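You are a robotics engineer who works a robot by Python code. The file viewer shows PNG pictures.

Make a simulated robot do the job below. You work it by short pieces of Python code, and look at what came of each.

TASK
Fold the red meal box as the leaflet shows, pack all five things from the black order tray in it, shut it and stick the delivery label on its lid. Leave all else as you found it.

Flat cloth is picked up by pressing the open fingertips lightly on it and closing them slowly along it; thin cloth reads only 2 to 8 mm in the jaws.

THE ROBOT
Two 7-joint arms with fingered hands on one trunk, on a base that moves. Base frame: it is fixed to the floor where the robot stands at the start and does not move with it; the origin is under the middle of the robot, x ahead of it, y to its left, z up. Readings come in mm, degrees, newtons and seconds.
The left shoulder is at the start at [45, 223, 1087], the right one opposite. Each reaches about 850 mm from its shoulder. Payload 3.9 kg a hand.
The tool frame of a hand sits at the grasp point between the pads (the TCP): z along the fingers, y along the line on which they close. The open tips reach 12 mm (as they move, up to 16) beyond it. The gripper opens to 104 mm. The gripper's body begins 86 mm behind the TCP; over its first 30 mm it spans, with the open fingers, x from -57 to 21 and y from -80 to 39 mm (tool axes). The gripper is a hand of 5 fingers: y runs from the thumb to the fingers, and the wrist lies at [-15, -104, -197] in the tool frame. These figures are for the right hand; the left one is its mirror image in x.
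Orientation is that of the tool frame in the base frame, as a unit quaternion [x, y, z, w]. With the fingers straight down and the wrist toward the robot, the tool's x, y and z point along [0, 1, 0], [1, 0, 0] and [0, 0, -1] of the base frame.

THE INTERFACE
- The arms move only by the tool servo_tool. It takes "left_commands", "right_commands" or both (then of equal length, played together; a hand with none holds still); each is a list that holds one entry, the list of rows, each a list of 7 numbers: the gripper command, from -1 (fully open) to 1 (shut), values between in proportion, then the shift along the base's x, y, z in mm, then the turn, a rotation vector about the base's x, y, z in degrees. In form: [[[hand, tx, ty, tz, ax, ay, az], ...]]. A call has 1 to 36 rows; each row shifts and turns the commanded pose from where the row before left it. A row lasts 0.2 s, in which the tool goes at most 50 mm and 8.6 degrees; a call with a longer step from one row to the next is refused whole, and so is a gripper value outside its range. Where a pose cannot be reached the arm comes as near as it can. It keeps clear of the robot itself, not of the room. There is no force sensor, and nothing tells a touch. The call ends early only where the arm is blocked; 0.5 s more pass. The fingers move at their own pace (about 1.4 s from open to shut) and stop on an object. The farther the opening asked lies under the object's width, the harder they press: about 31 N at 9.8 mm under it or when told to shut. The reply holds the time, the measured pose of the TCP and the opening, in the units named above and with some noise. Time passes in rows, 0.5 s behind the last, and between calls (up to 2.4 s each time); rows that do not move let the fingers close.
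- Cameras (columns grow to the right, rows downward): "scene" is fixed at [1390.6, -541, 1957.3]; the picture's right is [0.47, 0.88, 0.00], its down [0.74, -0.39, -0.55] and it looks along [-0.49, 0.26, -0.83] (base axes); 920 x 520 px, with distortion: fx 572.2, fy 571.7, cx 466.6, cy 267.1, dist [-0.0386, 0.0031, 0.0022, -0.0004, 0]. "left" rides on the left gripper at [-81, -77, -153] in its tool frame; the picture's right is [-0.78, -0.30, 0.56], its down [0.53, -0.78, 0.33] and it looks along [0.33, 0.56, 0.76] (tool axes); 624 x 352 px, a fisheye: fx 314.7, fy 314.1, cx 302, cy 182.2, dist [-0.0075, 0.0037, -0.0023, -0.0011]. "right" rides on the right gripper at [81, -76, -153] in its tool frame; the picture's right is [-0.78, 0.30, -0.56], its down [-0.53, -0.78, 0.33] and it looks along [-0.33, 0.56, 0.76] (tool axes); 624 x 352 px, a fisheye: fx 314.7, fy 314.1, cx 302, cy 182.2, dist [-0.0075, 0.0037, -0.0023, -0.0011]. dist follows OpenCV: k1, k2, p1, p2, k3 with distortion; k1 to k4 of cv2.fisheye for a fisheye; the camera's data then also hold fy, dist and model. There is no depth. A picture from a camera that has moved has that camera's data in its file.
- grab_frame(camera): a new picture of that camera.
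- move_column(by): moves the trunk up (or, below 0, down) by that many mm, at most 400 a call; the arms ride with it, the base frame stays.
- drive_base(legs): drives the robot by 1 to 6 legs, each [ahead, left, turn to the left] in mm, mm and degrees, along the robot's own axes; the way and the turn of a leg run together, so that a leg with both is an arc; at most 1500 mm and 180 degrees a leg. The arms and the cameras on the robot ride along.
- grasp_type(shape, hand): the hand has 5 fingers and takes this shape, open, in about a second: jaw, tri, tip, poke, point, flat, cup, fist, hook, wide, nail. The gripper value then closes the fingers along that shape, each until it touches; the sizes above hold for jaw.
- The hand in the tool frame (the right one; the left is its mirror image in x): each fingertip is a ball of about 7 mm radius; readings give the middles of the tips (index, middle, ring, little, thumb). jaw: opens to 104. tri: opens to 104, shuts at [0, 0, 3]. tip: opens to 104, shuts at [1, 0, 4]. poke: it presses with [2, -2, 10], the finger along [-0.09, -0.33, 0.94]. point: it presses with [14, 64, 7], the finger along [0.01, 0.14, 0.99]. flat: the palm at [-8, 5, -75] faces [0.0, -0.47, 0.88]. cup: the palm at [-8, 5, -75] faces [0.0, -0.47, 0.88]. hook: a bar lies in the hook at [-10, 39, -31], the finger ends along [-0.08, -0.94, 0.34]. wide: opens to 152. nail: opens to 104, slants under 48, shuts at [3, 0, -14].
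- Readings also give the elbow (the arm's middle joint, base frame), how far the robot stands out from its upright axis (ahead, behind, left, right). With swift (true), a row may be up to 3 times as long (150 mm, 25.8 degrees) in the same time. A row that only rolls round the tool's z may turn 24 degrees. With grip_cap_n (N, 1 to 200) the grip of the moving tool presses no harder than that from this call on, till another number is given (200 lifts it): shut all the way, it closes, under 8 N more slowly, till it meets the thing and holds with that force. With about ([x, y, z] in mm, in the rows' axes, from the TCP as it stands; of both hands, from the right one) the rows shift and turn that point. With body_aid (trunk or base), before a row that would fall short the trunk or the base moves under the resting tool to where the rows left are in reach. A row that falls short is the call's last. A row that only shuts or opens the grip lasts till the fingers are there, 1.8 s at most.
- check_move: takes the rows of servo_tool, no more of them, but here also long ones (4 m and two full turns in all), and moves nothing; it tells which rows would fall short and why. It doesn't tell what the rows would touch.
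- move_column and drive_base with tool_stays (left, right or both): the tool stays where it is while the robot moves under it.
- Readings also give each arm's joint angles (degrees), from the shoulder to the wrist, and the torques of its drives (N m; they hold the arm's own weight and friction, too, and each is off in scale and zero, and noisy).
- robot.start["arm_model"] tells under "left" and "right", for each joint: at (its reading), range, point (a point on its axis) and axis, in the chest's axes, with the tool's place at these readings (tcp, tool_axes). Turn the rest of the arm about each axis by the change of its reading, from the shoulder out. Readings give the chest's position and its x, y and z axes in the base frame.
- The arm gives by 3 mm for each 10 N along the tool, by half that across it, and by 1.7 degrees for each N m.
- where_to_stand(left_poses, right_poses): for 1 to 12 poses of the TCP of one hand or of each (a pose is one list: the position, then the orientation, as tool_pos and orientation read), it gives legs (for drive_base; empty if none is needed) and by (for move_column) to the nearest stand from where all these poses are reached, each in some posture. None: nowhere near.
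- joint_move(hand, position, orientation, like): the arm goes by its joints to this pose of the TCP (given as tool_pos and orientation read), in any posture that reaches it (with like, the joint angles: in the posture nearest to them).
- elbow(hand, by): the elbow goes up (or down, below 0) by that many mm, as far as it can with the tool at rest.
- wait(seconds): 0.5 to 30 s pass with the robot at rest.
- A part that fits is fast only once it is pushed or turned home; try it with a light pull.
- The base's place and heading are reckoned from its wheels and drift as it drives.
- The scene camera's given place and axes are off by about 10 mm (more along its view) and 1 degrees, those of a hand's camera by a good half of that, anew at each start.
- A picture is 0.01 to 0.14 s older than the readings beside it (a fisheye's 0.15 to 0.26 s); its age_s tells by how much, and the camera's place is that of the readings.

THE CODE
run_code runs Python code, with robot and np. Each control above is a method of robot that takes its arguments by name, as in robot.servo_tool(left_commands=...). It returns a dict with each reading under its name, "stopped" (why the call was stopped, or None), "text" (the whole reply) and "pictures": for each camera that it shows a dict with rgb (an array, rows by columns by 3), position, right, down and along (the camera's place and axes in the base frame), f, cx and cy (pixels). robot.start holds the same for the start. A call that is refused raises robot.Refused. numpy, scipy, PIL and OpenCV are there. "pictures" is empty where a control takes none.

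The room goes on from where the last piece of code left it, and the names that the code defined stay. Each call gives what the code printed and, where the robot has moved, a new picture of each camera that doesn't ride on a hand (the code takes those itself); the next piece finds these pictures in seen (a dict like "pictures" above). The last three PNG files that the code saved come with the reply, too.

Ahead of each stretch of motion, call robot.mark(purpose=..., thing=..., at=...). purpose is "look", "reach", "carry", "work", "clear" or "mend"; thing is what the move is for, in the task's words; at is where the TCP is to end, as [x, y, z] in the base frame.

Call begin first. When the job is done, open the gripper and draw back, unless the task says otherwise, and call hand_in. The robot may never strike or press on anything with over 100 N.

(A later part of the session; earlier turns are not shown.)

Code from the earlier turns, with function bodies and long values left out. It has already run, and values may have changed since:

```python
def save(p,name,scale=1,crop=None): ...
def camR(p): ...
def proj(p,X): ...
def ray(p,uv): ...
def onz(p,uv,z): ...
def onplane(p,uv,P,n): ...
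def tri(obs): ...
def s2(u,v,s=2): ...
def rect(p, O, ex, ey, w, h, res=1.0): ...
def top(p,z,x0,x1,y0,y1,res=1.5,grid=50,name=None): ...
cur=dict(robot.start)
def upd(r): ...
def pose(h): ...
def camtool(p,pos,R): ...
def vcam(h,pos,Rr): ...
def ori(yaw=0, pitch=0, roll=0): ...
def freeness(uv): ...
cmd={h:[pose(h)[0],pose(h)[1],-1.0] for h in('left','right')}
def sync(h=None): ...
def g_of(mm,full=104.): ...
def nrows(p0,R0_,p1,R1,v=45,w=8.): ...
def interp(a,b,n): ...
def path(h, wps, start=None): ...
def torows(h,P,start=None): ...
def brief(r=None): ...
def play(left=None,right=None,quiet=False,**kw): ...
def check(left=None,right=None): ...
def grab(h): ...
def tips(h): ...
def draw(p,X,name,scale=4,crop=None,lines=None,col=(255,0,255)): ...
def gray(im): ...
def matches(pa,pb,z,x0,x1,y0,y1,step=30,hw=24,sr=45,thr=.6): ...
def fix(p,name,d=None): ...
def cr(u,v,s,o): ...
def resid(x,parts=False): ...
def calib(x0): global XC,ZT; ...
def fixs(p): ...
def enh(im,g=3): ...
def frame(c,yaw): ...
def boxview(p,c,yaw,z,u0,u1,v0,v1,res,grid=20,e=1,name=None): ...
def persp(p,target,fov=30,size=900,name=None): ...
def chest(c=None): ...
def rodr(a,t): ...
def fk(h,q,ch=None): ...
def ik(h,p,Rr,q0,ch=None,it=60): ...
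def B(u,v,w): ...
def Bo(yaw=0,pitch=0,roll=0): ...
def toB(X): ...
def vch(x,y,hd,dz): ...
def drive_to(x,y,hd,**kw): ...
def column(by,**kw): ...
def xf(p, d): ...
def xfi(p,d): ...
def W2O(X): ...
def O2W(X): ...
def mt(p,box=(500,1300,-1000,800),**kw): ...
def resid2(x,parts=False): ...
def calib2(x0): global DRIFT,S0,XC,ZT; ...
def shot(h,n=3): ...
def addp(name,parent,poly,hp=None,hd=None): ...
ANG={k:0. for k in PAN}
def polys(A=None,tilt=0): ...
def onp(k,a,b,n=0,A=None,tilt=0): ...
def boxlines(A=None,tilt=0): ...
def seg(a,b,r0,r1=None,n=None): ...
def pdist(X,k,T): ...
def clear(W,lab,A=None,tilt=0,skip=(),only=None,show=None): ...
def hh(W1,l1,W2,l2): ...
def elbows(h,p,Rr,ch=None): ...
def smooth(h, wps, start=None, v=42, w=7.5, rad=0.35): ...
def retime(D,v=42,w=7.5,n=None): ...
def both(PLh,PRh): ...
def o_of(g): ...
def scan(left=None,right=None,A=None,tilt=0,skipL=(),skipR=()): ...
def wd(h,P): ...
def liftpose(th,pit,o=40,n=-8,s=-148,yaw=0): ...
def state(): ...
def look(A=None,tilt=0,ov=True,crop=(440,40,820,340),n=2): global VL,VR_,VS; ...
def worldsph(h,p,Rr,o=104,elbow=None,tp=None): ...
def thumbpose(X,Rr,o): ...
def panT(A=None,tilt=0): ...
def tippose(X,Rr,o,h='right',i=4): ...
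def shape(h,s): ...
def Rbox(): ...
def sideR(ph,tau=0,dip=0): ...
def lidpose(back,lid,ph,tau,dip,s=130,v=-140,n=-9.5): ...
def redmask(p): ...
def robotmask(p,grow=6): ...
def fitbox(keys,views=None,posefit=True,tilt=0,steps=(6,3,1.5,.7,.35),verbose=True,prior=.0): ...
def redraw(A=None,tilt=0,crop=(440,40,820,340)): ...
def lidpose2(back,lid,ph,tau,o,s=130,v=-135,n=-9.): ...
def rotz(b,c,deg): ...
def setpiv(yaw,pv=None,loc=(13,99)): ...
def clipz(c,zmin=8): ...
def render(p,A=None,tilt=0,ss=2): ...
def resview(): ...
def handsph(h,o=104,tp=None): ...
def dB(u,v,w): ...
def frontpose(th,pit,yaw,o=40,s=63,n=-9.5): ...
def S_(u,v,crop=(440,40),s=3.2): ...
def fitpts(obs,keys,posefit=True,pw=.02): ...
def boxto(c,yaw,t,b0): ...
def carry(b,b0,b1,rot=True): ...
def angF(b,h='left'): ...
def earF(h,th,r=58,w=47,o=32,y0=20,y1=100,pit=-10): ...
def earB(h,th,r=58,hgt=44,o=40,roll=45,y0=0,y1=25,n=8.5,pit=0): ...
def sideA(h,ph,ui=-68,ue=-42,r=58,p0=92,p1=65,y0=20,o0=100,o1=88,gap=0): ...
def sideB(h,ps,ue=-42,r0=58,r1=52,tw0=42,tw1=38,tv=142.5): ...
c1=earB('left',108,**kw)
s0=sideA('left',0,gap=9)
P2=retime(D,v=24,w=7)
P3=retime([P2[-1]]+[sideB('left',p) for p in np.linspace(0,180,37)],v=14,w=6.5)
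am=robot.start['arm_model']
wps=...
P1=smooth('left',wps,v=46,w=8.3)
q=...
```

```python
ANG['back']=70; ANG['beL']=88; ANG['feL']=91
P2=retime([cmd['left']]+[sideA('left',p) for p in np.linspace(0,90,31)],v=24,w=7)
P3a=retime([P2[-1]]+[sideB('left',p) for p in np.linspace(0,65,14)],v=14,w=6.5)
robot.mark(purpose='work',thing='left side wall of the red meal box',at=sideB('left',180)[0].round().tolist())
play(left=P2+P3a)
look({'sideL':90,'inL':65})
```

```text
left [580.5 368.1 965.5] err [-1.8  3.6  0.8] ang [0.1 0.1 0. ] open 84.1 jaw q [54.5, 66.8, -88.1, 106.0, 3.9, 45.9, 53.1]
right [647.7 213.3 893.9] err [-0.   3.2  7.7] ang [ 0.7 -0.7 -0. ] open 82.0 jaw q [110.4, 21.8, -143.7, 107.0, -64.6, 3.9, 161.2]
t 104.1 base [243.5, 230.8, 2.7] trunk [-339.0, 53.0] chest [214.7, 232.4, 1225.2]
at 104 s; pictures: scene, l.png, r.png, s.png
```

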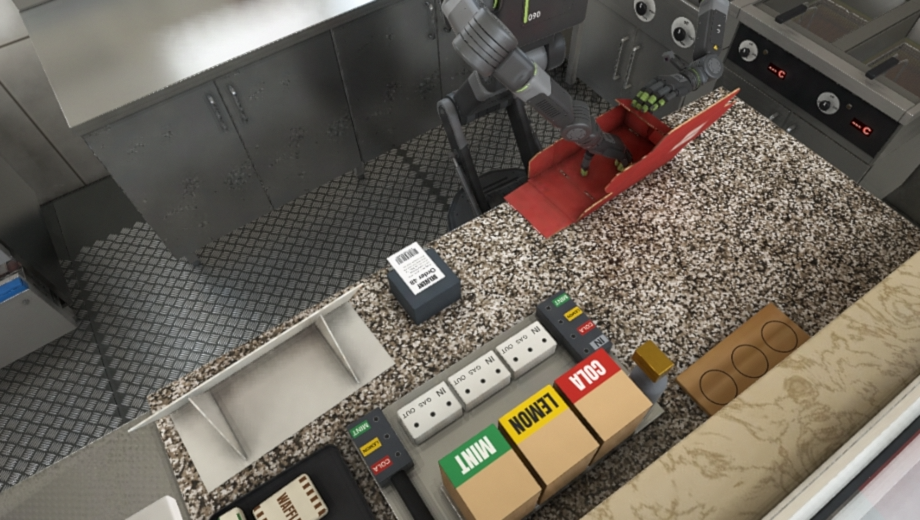

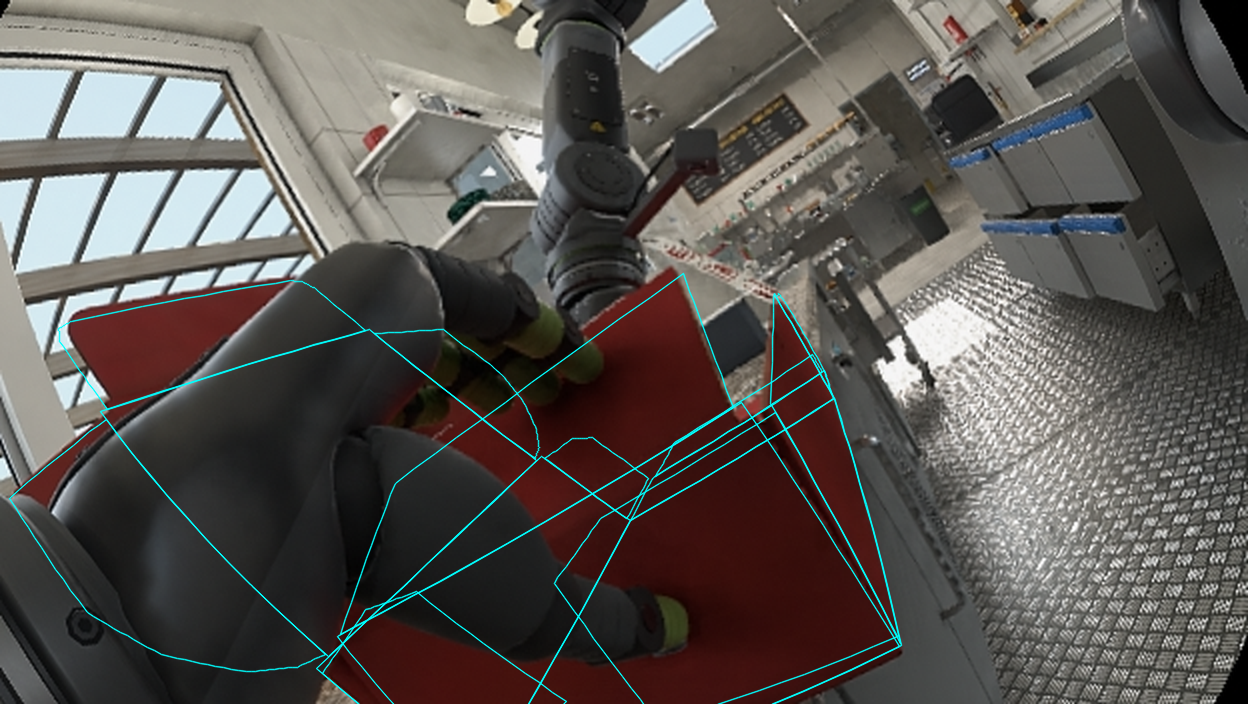

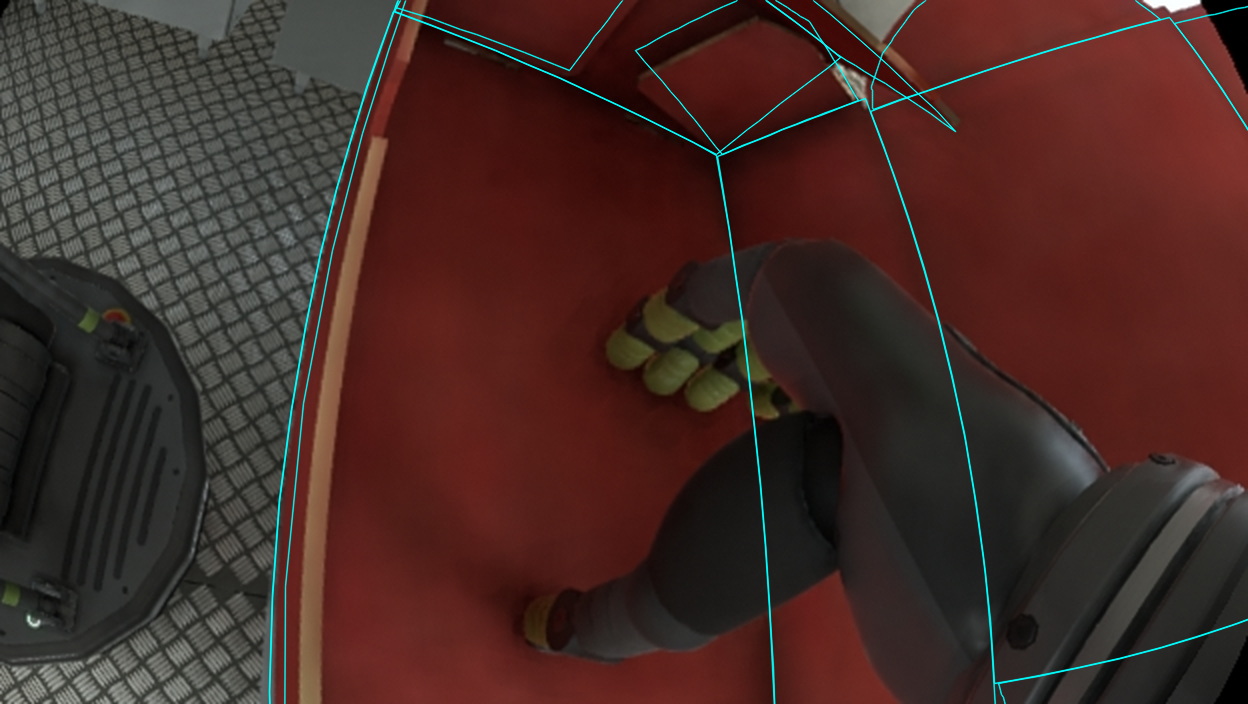

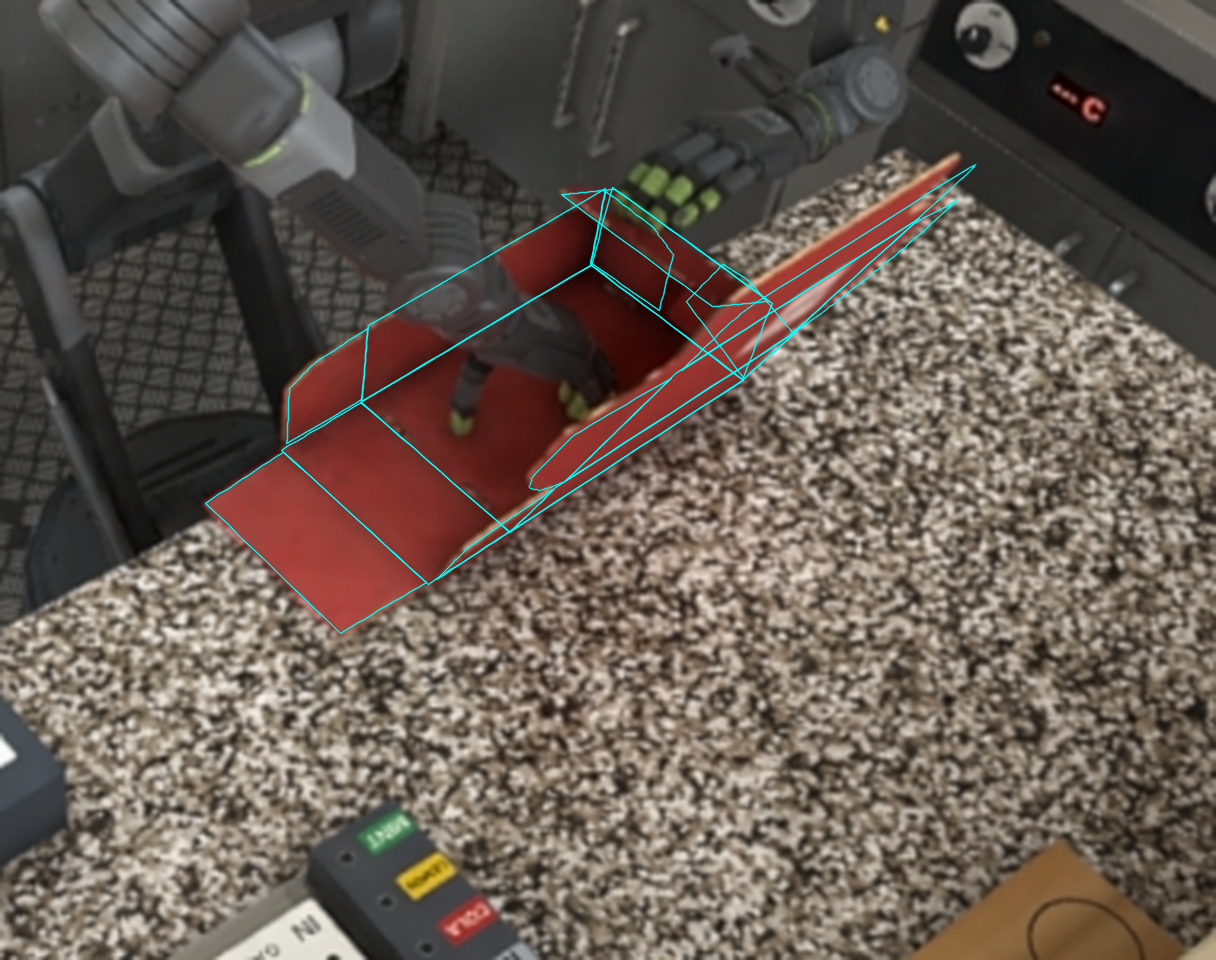

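```python
P3b=retime([cmd['left']]+[sideB('left',p) for p in np.linspace(70,180,23)],v=12,w=6.0)
print(len(P3b),[round(o_of(b[2])) for b in P3b])
play(left=P3b,grip_cap_n=20)
look({'sideL':90,'inL':178})
print(toB(pose('left')[0]))
```

```text
11 [82, 78, 73, 68, 61, 54, 46, 38, 29, 20, 10]
STOPPED stopped in row 10 (left hand): the arm was blocked; the commanded pose is now the measured one
time_s: 106.7
left_tool_pos: [584.8, 361.7, 956.7]
left_orientation: [0.988, 0.077, 0.024, 0.135]
left_opening: 68.0
left_shape: jaw
left_fingertips: [[-6.5, 39.6, 3.9], [9.5, 40.8, 4.4], [27.5, 41.0, -0.1], [42.6, 43.6, -12.1], [-0.1, -41.0, 3.3]]
left_joint angles: [106.2, 58.2, -129.7, 120.6, -42.6, 20.9, 112.6]
left_joint torques: [6.37, -3.6, 5.92, 0.19, -0.18, -0.26, -0.07]
left_elbow: [413.1, 734.6, 1257.8]
right_tool_pos: [650.2, 213.9, 893.7]
right_orientation: [0.11, 0.994, 0.006, 0.007]
right_opening: 78.7
right_shape: jaw
right_fingertips: [[6.3, 47.3, 4.0], [-9.9, 47.6, 4.3], [-26.5, 47.9, -0.2], [-42.9, 49.2, -14.8], [0.9, -45.1, 2.9]]
right_joint angles: [111.4, 21.3, -144.2, 
left [584.8 361.7 956.7] err [  4.7 -16.7  36.5] ang [-23.1  -5.2  -0.1] open 68.0 jaw q [106.2, 58.2, -129.7, 120.6, -42.6, 20.9, 112.6]
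right [650.2 213.9 893.7] err [2.5 3.8 7.5] ang [ 0.6 -0.9 -0. ] open 78.7 jaw q [111.4, 21.3, -144.2, 107.2, -64.4, 3.7, 161.7]
t 106.7 base [243.6, 230.7, 2.7] trunk [-339.0, 53.0] chest [215.7, 230.4, 1221.5]
[-33.9 111.7  76.5]
at 107 s; pictures: scene, l.png, r.png, s.png
```

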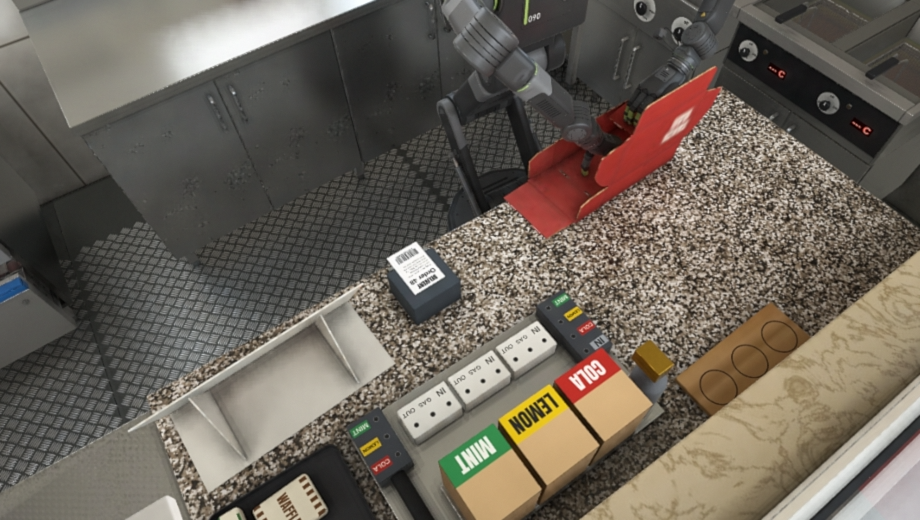

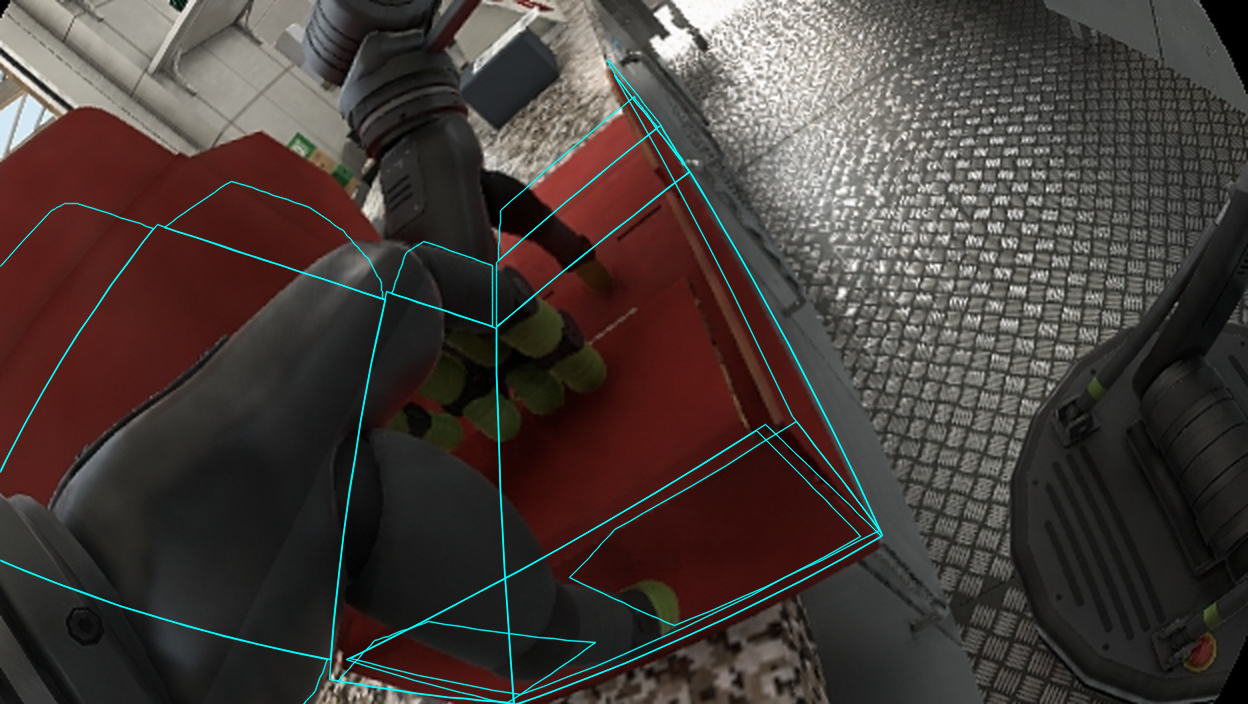

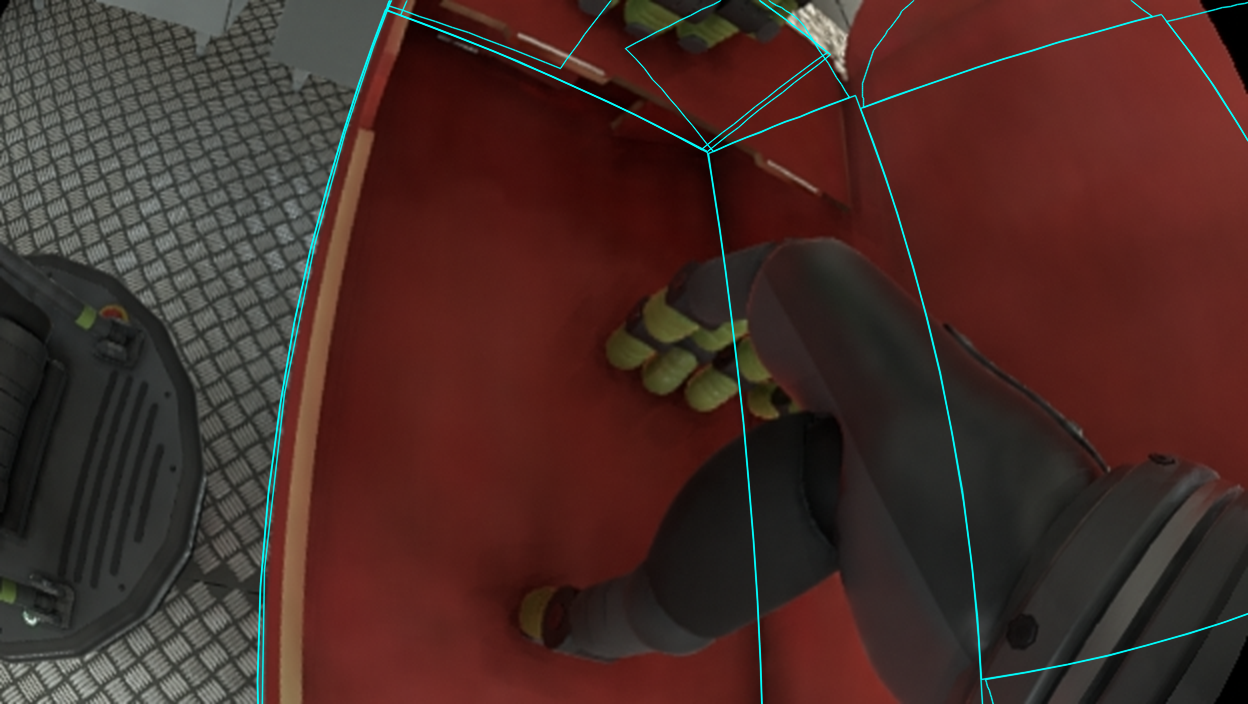

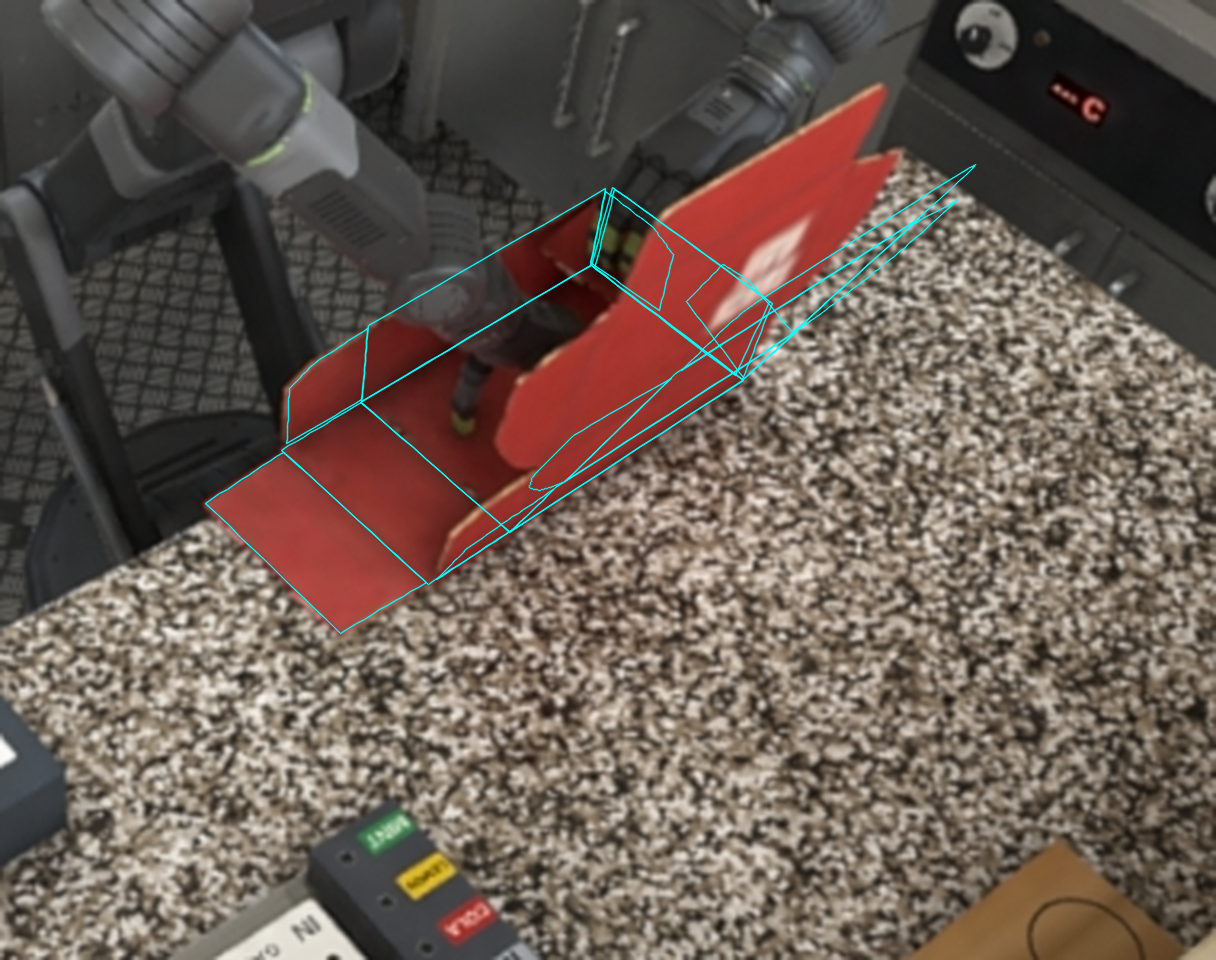

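```python
ANG.update(sideL=91,inL=108,beL=112,back=90)
fitpts([(VR_,'inL',(80,301),s2(853,212)),(VR_,'beL',(89.5,212),s2(612,125)),(VL,'inL',(-80,301),s2(688,280)),(VL,'sideL',(-86,218),s2(752,428)),(VS,'tuck',(411,110),S_(880,86)),(VR_,'front',(-167.5,-11.5),s2(366,131))],['sideL','inL','beL','back','front'],False)
def zoom(V,box,s=5,name='z.png',lines=None,gain=1.8):
    q=dict(V); q['rgb']=np.clip(V['rgb']*gain,0,255); draw(q,None,name,s,box,lines=lines)
zoom(VR_,(190,0,460,150),4.6,'z1.png')
zoom(VR_,(190,0,460,150),4.6,'z2.png',boxlines())
zoom(VL,(230,110,470,340),4.4,'z3.png',boxlines())
print(cur['left_joint torques'])
```

```text
rms 1.48 c [635.6 256.6 880.2] yaw 8.9 {'sideL': 90.4, 'inL': 98.8, 'beL': 113.9, 'back': 84.0, 'front': 89.1}
[6.37, -3.6, 5.92, 0.19, -0.18, -0.26, -0.07]
at 107 s; pictures: z1.png, z2.png, z3.png
```

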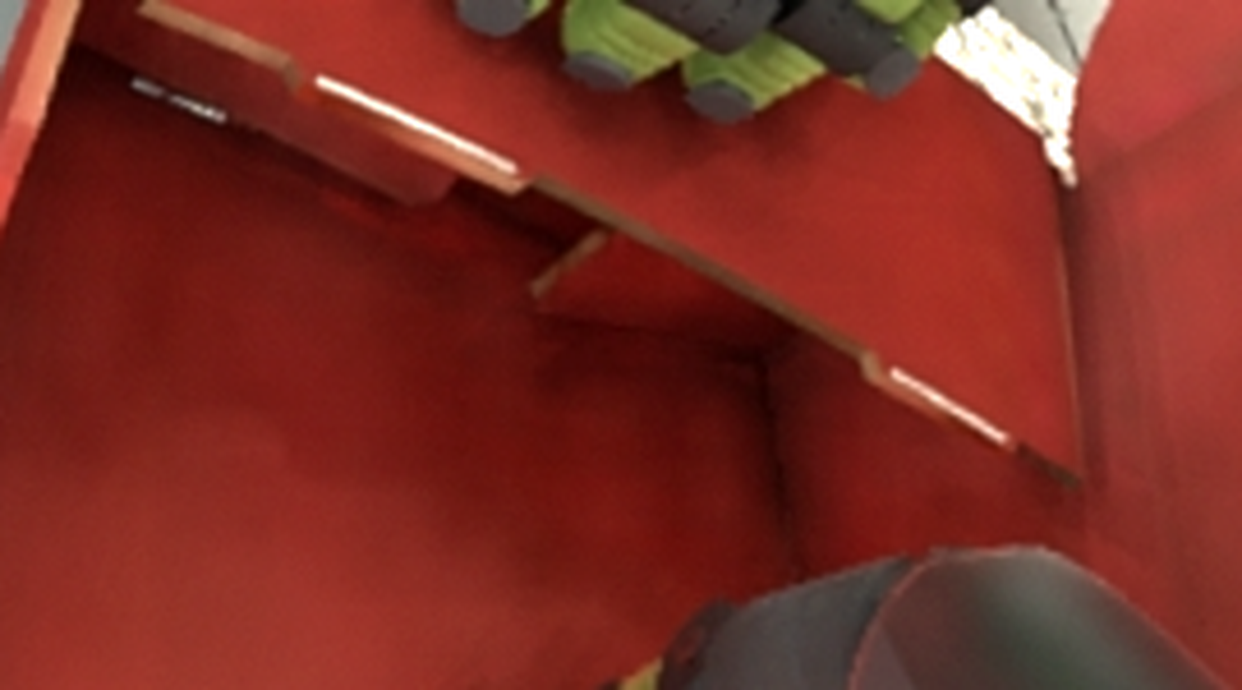

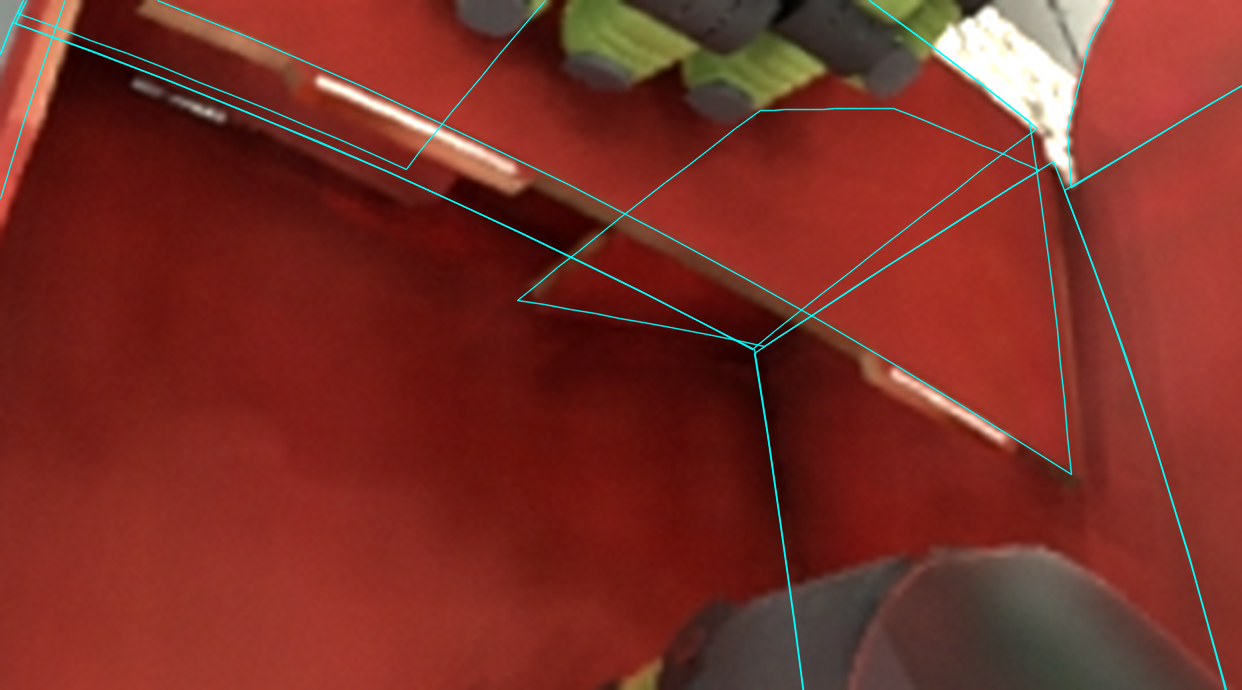

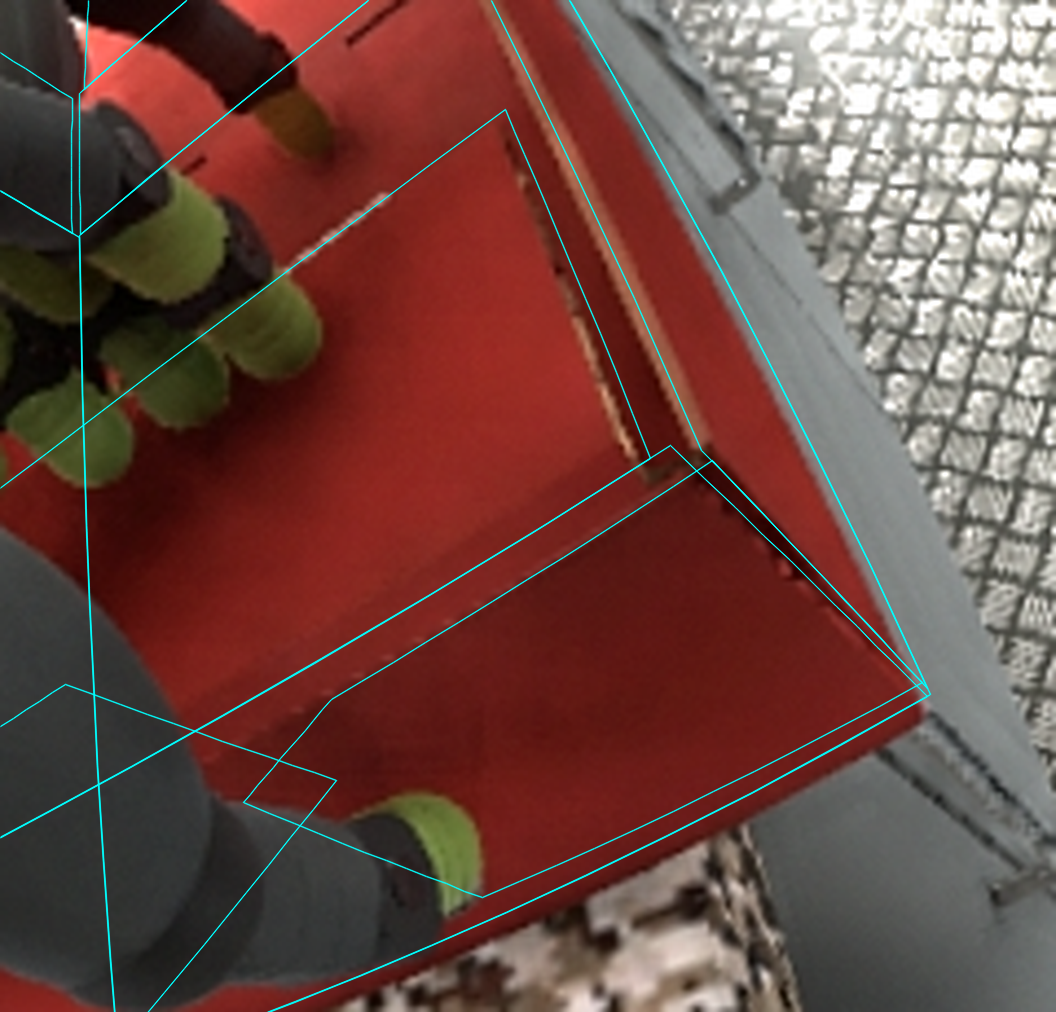

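```python
print(cur['text'][700:1800])
cmd['left'][2]=g_of(70)
PLa=path('left',[dict(p=sideB('left',100)[0],R=sideB('left',100)[1],g=sideB('left',100)[2],n=3)])
print(toB(PLa[-1][0]),o_of(PLa[-1][2]))
Rh=Bo(0,0,62); oh=56
hp=tippose(onp('dustR',275,-166,-17),Rh,oh,'right',0)
sync('right')
wps=[dict(p=B(6,-60,60),R=Bo(68,0,3),r=25),dict(p=B(25,-190,140),R=Bo(35,0,30),g=g_of(oh),r=50),dict(p=hp+dB(-2,-70,12),R=Bo(4,0,58),r=25),dict(p=hp,R=Rh)]
PR=smooth('right',wps,v=44,w=8.2)
scan(right=PR); print(wd('right',PR))
PR2=path('right',[dict(p=hp+dB(-52,0,0),v=8)],start=PR[-1])
print(check(right=PR+PR2))
```

```text
.9, 65.4, -115.3, 55.3]
right_joint torques: [12.32, -0.82, 5.04, -1.21, -0.6, 0.27, -0.11]
right_elbow: [305.3, -423.4, 1078.8]
trunk travel left (down, up): [-208.0, 183.0]
robot x, y, heading: [-1.8, -3.4, -0.1]
stands out: [599.0, 411.0, 470.0, 500.0]
chest position: [7.3, -0.2, 1091.4]
chest axes: [[0.9924, 0.0, -0.1228], [0.0, 1.0, 0.0001], [0.1228, -0.0001, 0.9924]]
[-36.  108.4  68.2] 70.4228281690947
0 r [7, -60, 53] (17.5, 'f3', 'lid') tab 43 hh (64.4, 'f2', 'f0')
1 r [10, -85, 75] (10.5, 'f3', 'lid') tab 65 hh (96.0, 'f2', 'f0')
2 r [13, -109, 90] (3.6, 'f3', 'lid') tab 79 hh (127.9, 'f2', 'f0')
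3 r [17, -133, 105] (-3.0, 'f3', 'dustR') tab 92 hh (159.0, 'f2', 'f0')
4 r [20, -157, 120] (-9.9, 'f3', 'dustR') tab 104 hh (187.2, 'f2', 'tip0')
5 r [26, -177, 133] (-8.5, 'f2', 'dustR') tab 115 hh (211.7, 'f2', 'tip0')
6 r [34, -193, 146] (-8.3, 'f1', 'dustR') tab 126 hh (233.2, 'f2', 'tip0')
7 r [44, -206, 158] (-2.0, 'f0', 'dustR') tab 136 hh (253.0, 'f2', 'tip0')
8 r [54, -217, 168] (4.5, 'f0', 'dustR') tab 145 hh (271.3, 'f2', 'tip0')
9 r [65, -227, 179] (11.0, 'tip0', 'dustR') tab 152 hh (289.6, 'f2', 'tip0')
10 r [76, -234, 189] (23.1, 'tip0', 'dustR') tab 158 hh (299.3, 'f2', 'tip4')
11 r [83, -215, 191] (13.9, 'tip0', 'dustR') tab 157 hh (278.8, 'f2', 'tip4')
12 r [84, -173, 184] (9.0, 'tip0', 'dustR') tab 148 hh (236.3, 'f2', 'tip4')
[405, 408, 413, 419, 426, 435, 444, 451, 457, 461, 462, 448, 427]
every row is in reach
right fingertips at the last pose, as now bent (base frame): [[740.0, 102.0, 1066.0], [741.0, 95.0, 1052.0], [744.0, 84.0, 1039.0], [748.0, 63.0, 1032.0], [649.0, 85.0, 1062.0]]
at 107 s; pictures: scene
```

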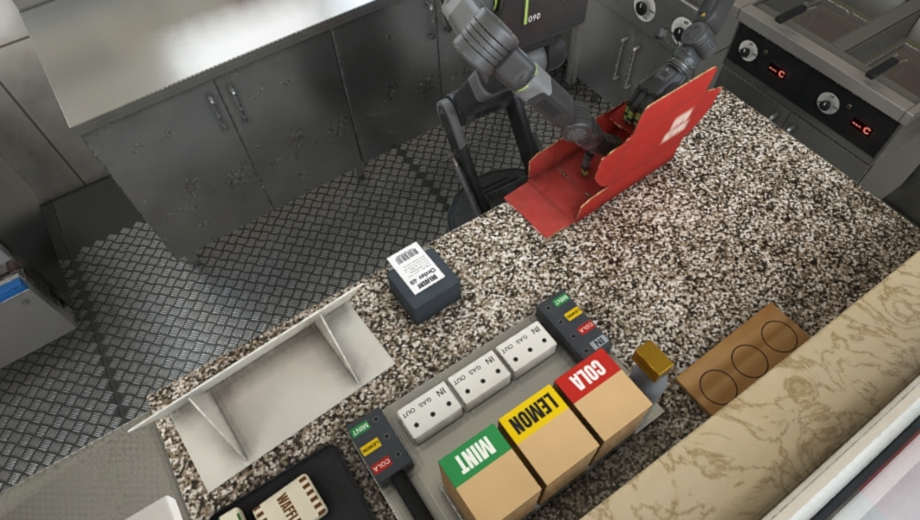

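```python
wps=[dict(p=B(-4,-60,62),R=Bo(68,0,3),r=25),dict(p=B(-8,-205,140),R=Bo(35,0,30),g=g_of(oh),r=40),dict(p=hp+dB(-6,-72,10),R=Bo(4,0,58),r=25),dict(p=hp,R=Rh)]
PR=smooth('right',wps,v=44,w=8.2)
scan(right=PR); print(wd('right',PR))
PR2=path('right',[dict(p=hp+dB(-52,0,0),v=7)],start=PR[-1])
print(check(right=PR+PR2))
```

```text
0 r [-1, -59, 52] (26.0, 'f3', 'lid') tab 42 hh (60.6, 'f2', 'f0')
1 r [-5, -86, 76] (25.2, 'f3', 'lid') tab 66 hh (92.4, 'f2', 'f0')
2 r [-5, -113, 91] (22.4, 'f3', 'lid') tab 80 hh (126.1, 'f2', 'f0')
3 r [-6, -140, 105] (19.2, 'f3', 'dustR') tab 92 hh (160.6, 'f2', 'f0')
4 r [-7, -168, 120] (16.4, 'f3', 'dustR') tab 104 hh (192.7, 'f2', 'f0')
5 r [-4, -191, 134] (20.7, 'f2', 'dustR') tab 116 hh (219.9, 'f1', 'tip0')
6 r [6, -207, 146] (22.5, 'f1', 'dustR') tab 126 hh (240.8, 'f2', 'tip0')
7 r [20, -218, 157] (22.4, 'f0', 'dustR') tab 135 hh (258.0, 'f2', 'tip0')
8 r [36, -225, 167] (22.9, 'f0', 'dustR') tab 144 hh (274.0, 'f2', 'tip0')
9 r [52, -233, 178] (20.8, 'tip0', 'dustR') tab 151 hh (291.1, 'f2', 'tip0')
10 r [69, -238, 188] (26.1, 'tip0', 'dustR') tab 156 hh (302.2, 'f2', 'tip4')
11 r [81, -215, 190] (12.6, 'tip0', 'dustR') tab 155 hh (278.7, 'f2', 'tip4')
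12 r [84, -173, 184] (9.0, 'tip0', 'dustR') tab 148 hh (236.3, 'f2', 'tip4')
[397, 393, 395, 398, 403, 412, 423, 435, 445, 453, 458, 447, 427]
every row is in reach
right fingertips at the last pose, as now bent (base frame): [[741.0, 102.0, 1066.0], [742.0, 94.0, 1052.0], [744.0, 83.0, 1039.0], [749.0, 63.0, 1032.0], [649.0, 84.0, 1062.0]]
at 107 s; pictures: scene
```

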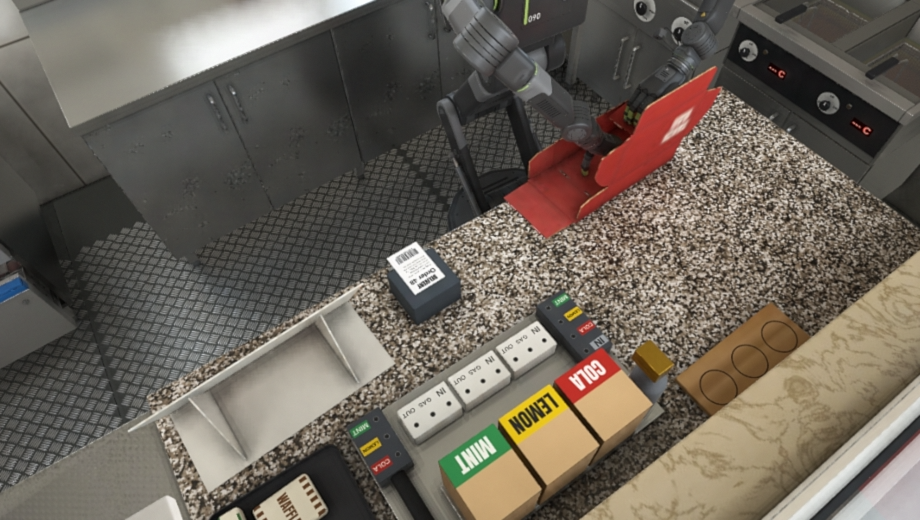

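```python
robot.mark(purpose='mend',thing='back wall and wedged left back ear of the red meal box',at=PR2[-1][0].round().tolist())
play(right=PR)
look()
```

```text
left [585.3 361.4 957.3] err [ 0.5 -0.3  0.6] ang [0.7 0.2 0.1] open 68.3 jaw q [105.7, 57.5, -130.3, 120.1, -43.0, 20.3, 112.5]
right [ 747.4   95.6 1061.6] err [ 1.7 -2.9 -2.5] ang [ 0.4  0.2 -0.2] open 55.6 jaw q [100.0, 63.0, -118.5, 101.7, -7.1, 16.9, 163.4]
t 110.5 base [243.5, 230.8, 2.7] trunk [-339.0, 53.0] chest [215.1, 228.9, 1229.5]
at 111 s; pictures: scene, l.png, r.png, s.png
```

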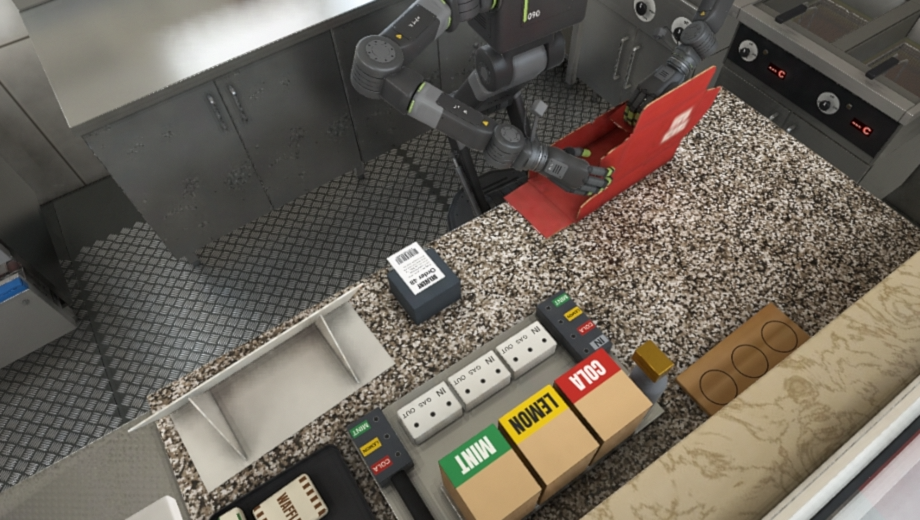

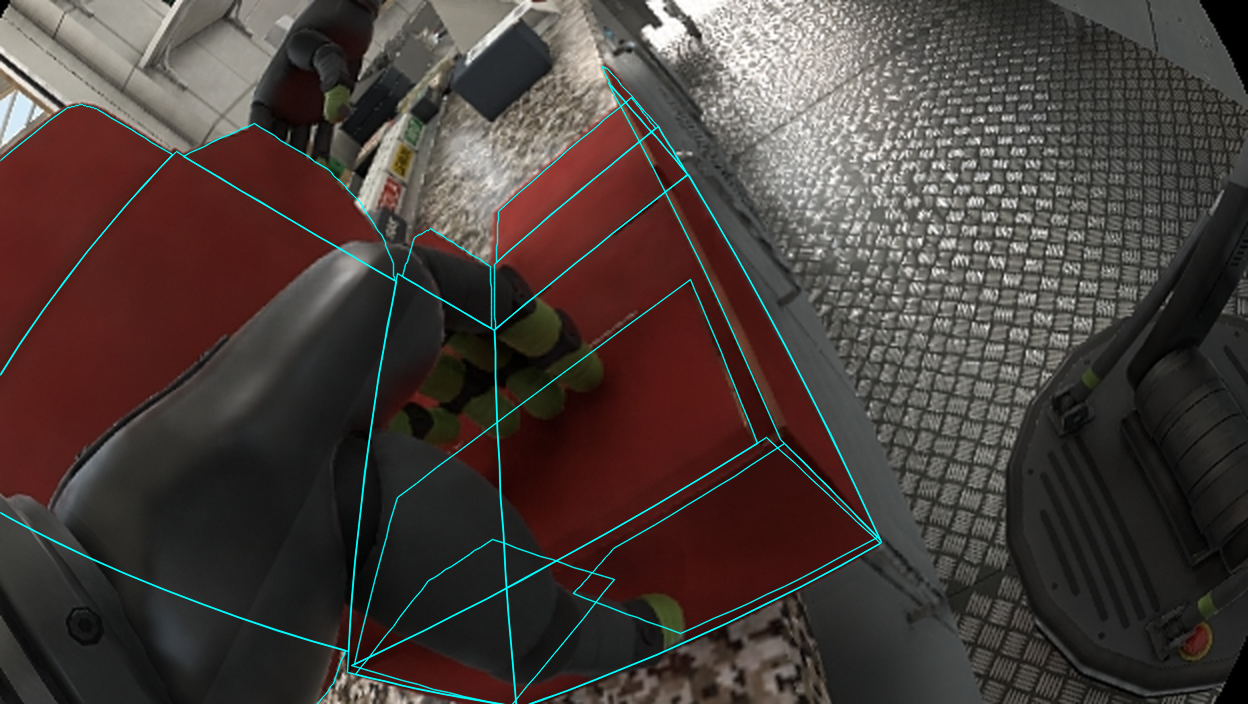

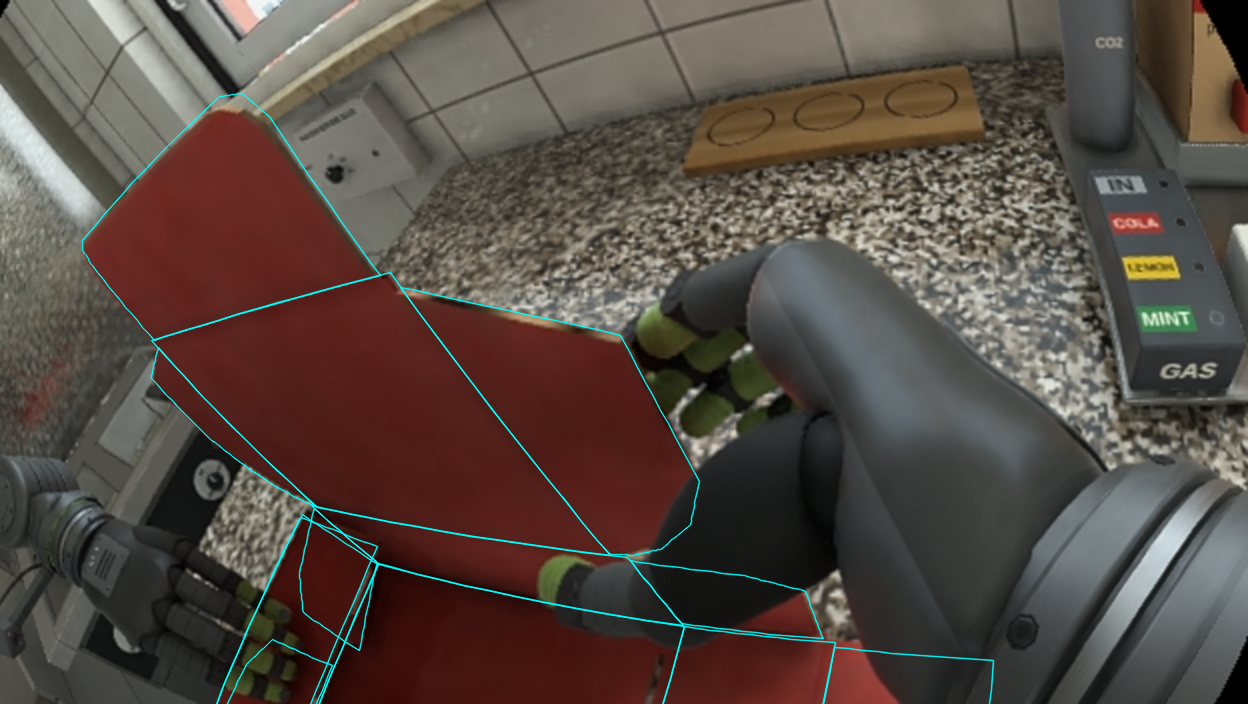

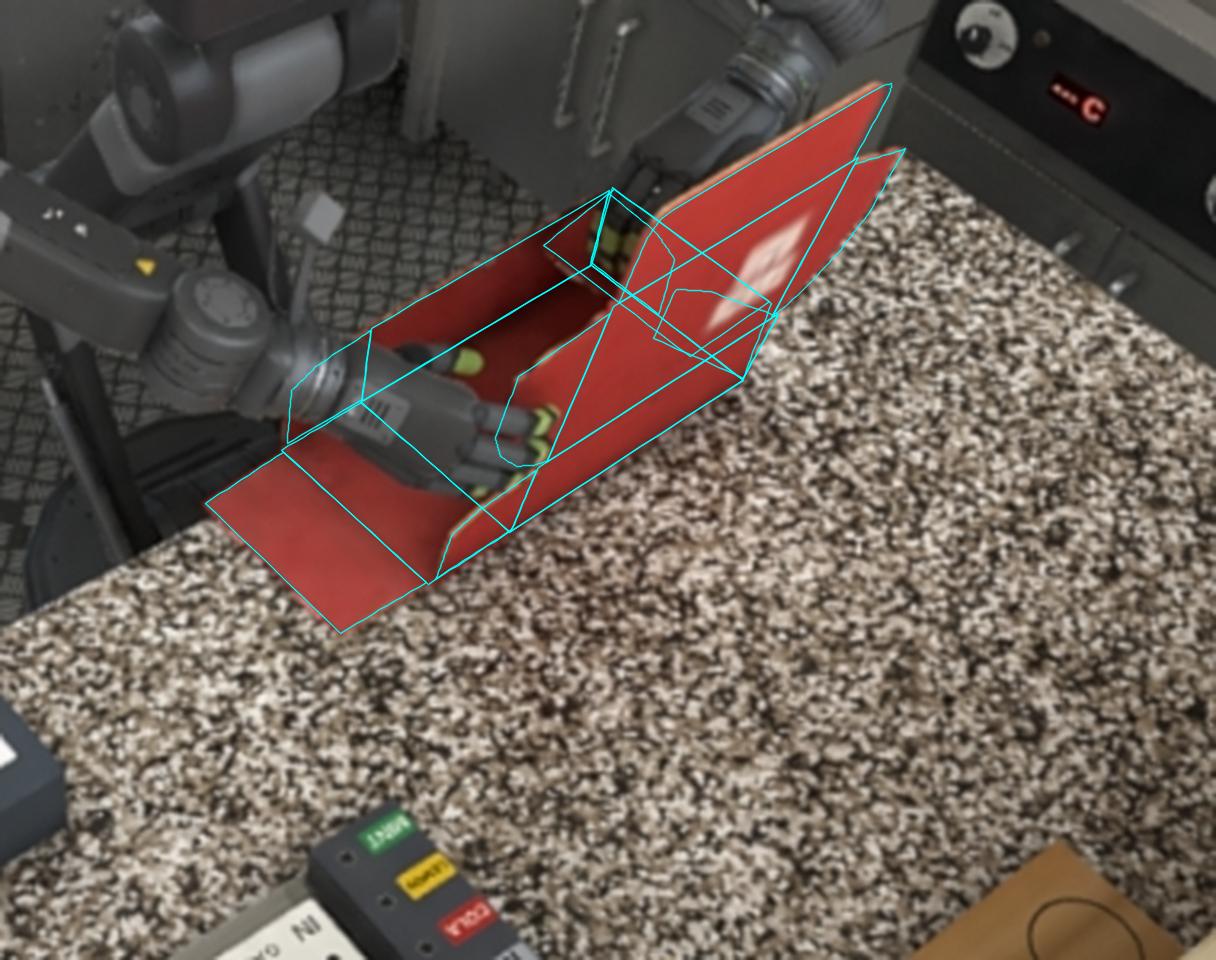

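```python
zoom(VR_,(100,230,260,352),7,'z0.png',gain=2.6)
PR2=path('right',[dict(p=hp+dB(-46,0,0),v=7)])
play(right=PR2)
look()
zoom(VR_,(100,230,260,352),7,'z1.png',gain=2.6)
```

```text
left [584.7 361.9 955.3] err [-0.1  0.2 -1.4] ang [1.  0.4 0.1] open 68.2 jaw q [104.1, 57.0, -130.3, 119.3, -43.0, 19.9, 111.8]
right [ 700.7   90.6 1062.9] err [ 0.5 -0.8 -1.2] ang [ 0.4  0.2 -0.2] open 56.3 jaw q [103.0, 69.4, -123.2, 111.1, -7.2, 13.5, 160.9]
t 112.4 base [243.5, 230.7, 2.7] trunk [-343.0, 48.0] chest [213.1, 228.3, 1235.9]
at 112 s; pictures: scene, r.png, s.png, z1.png
```

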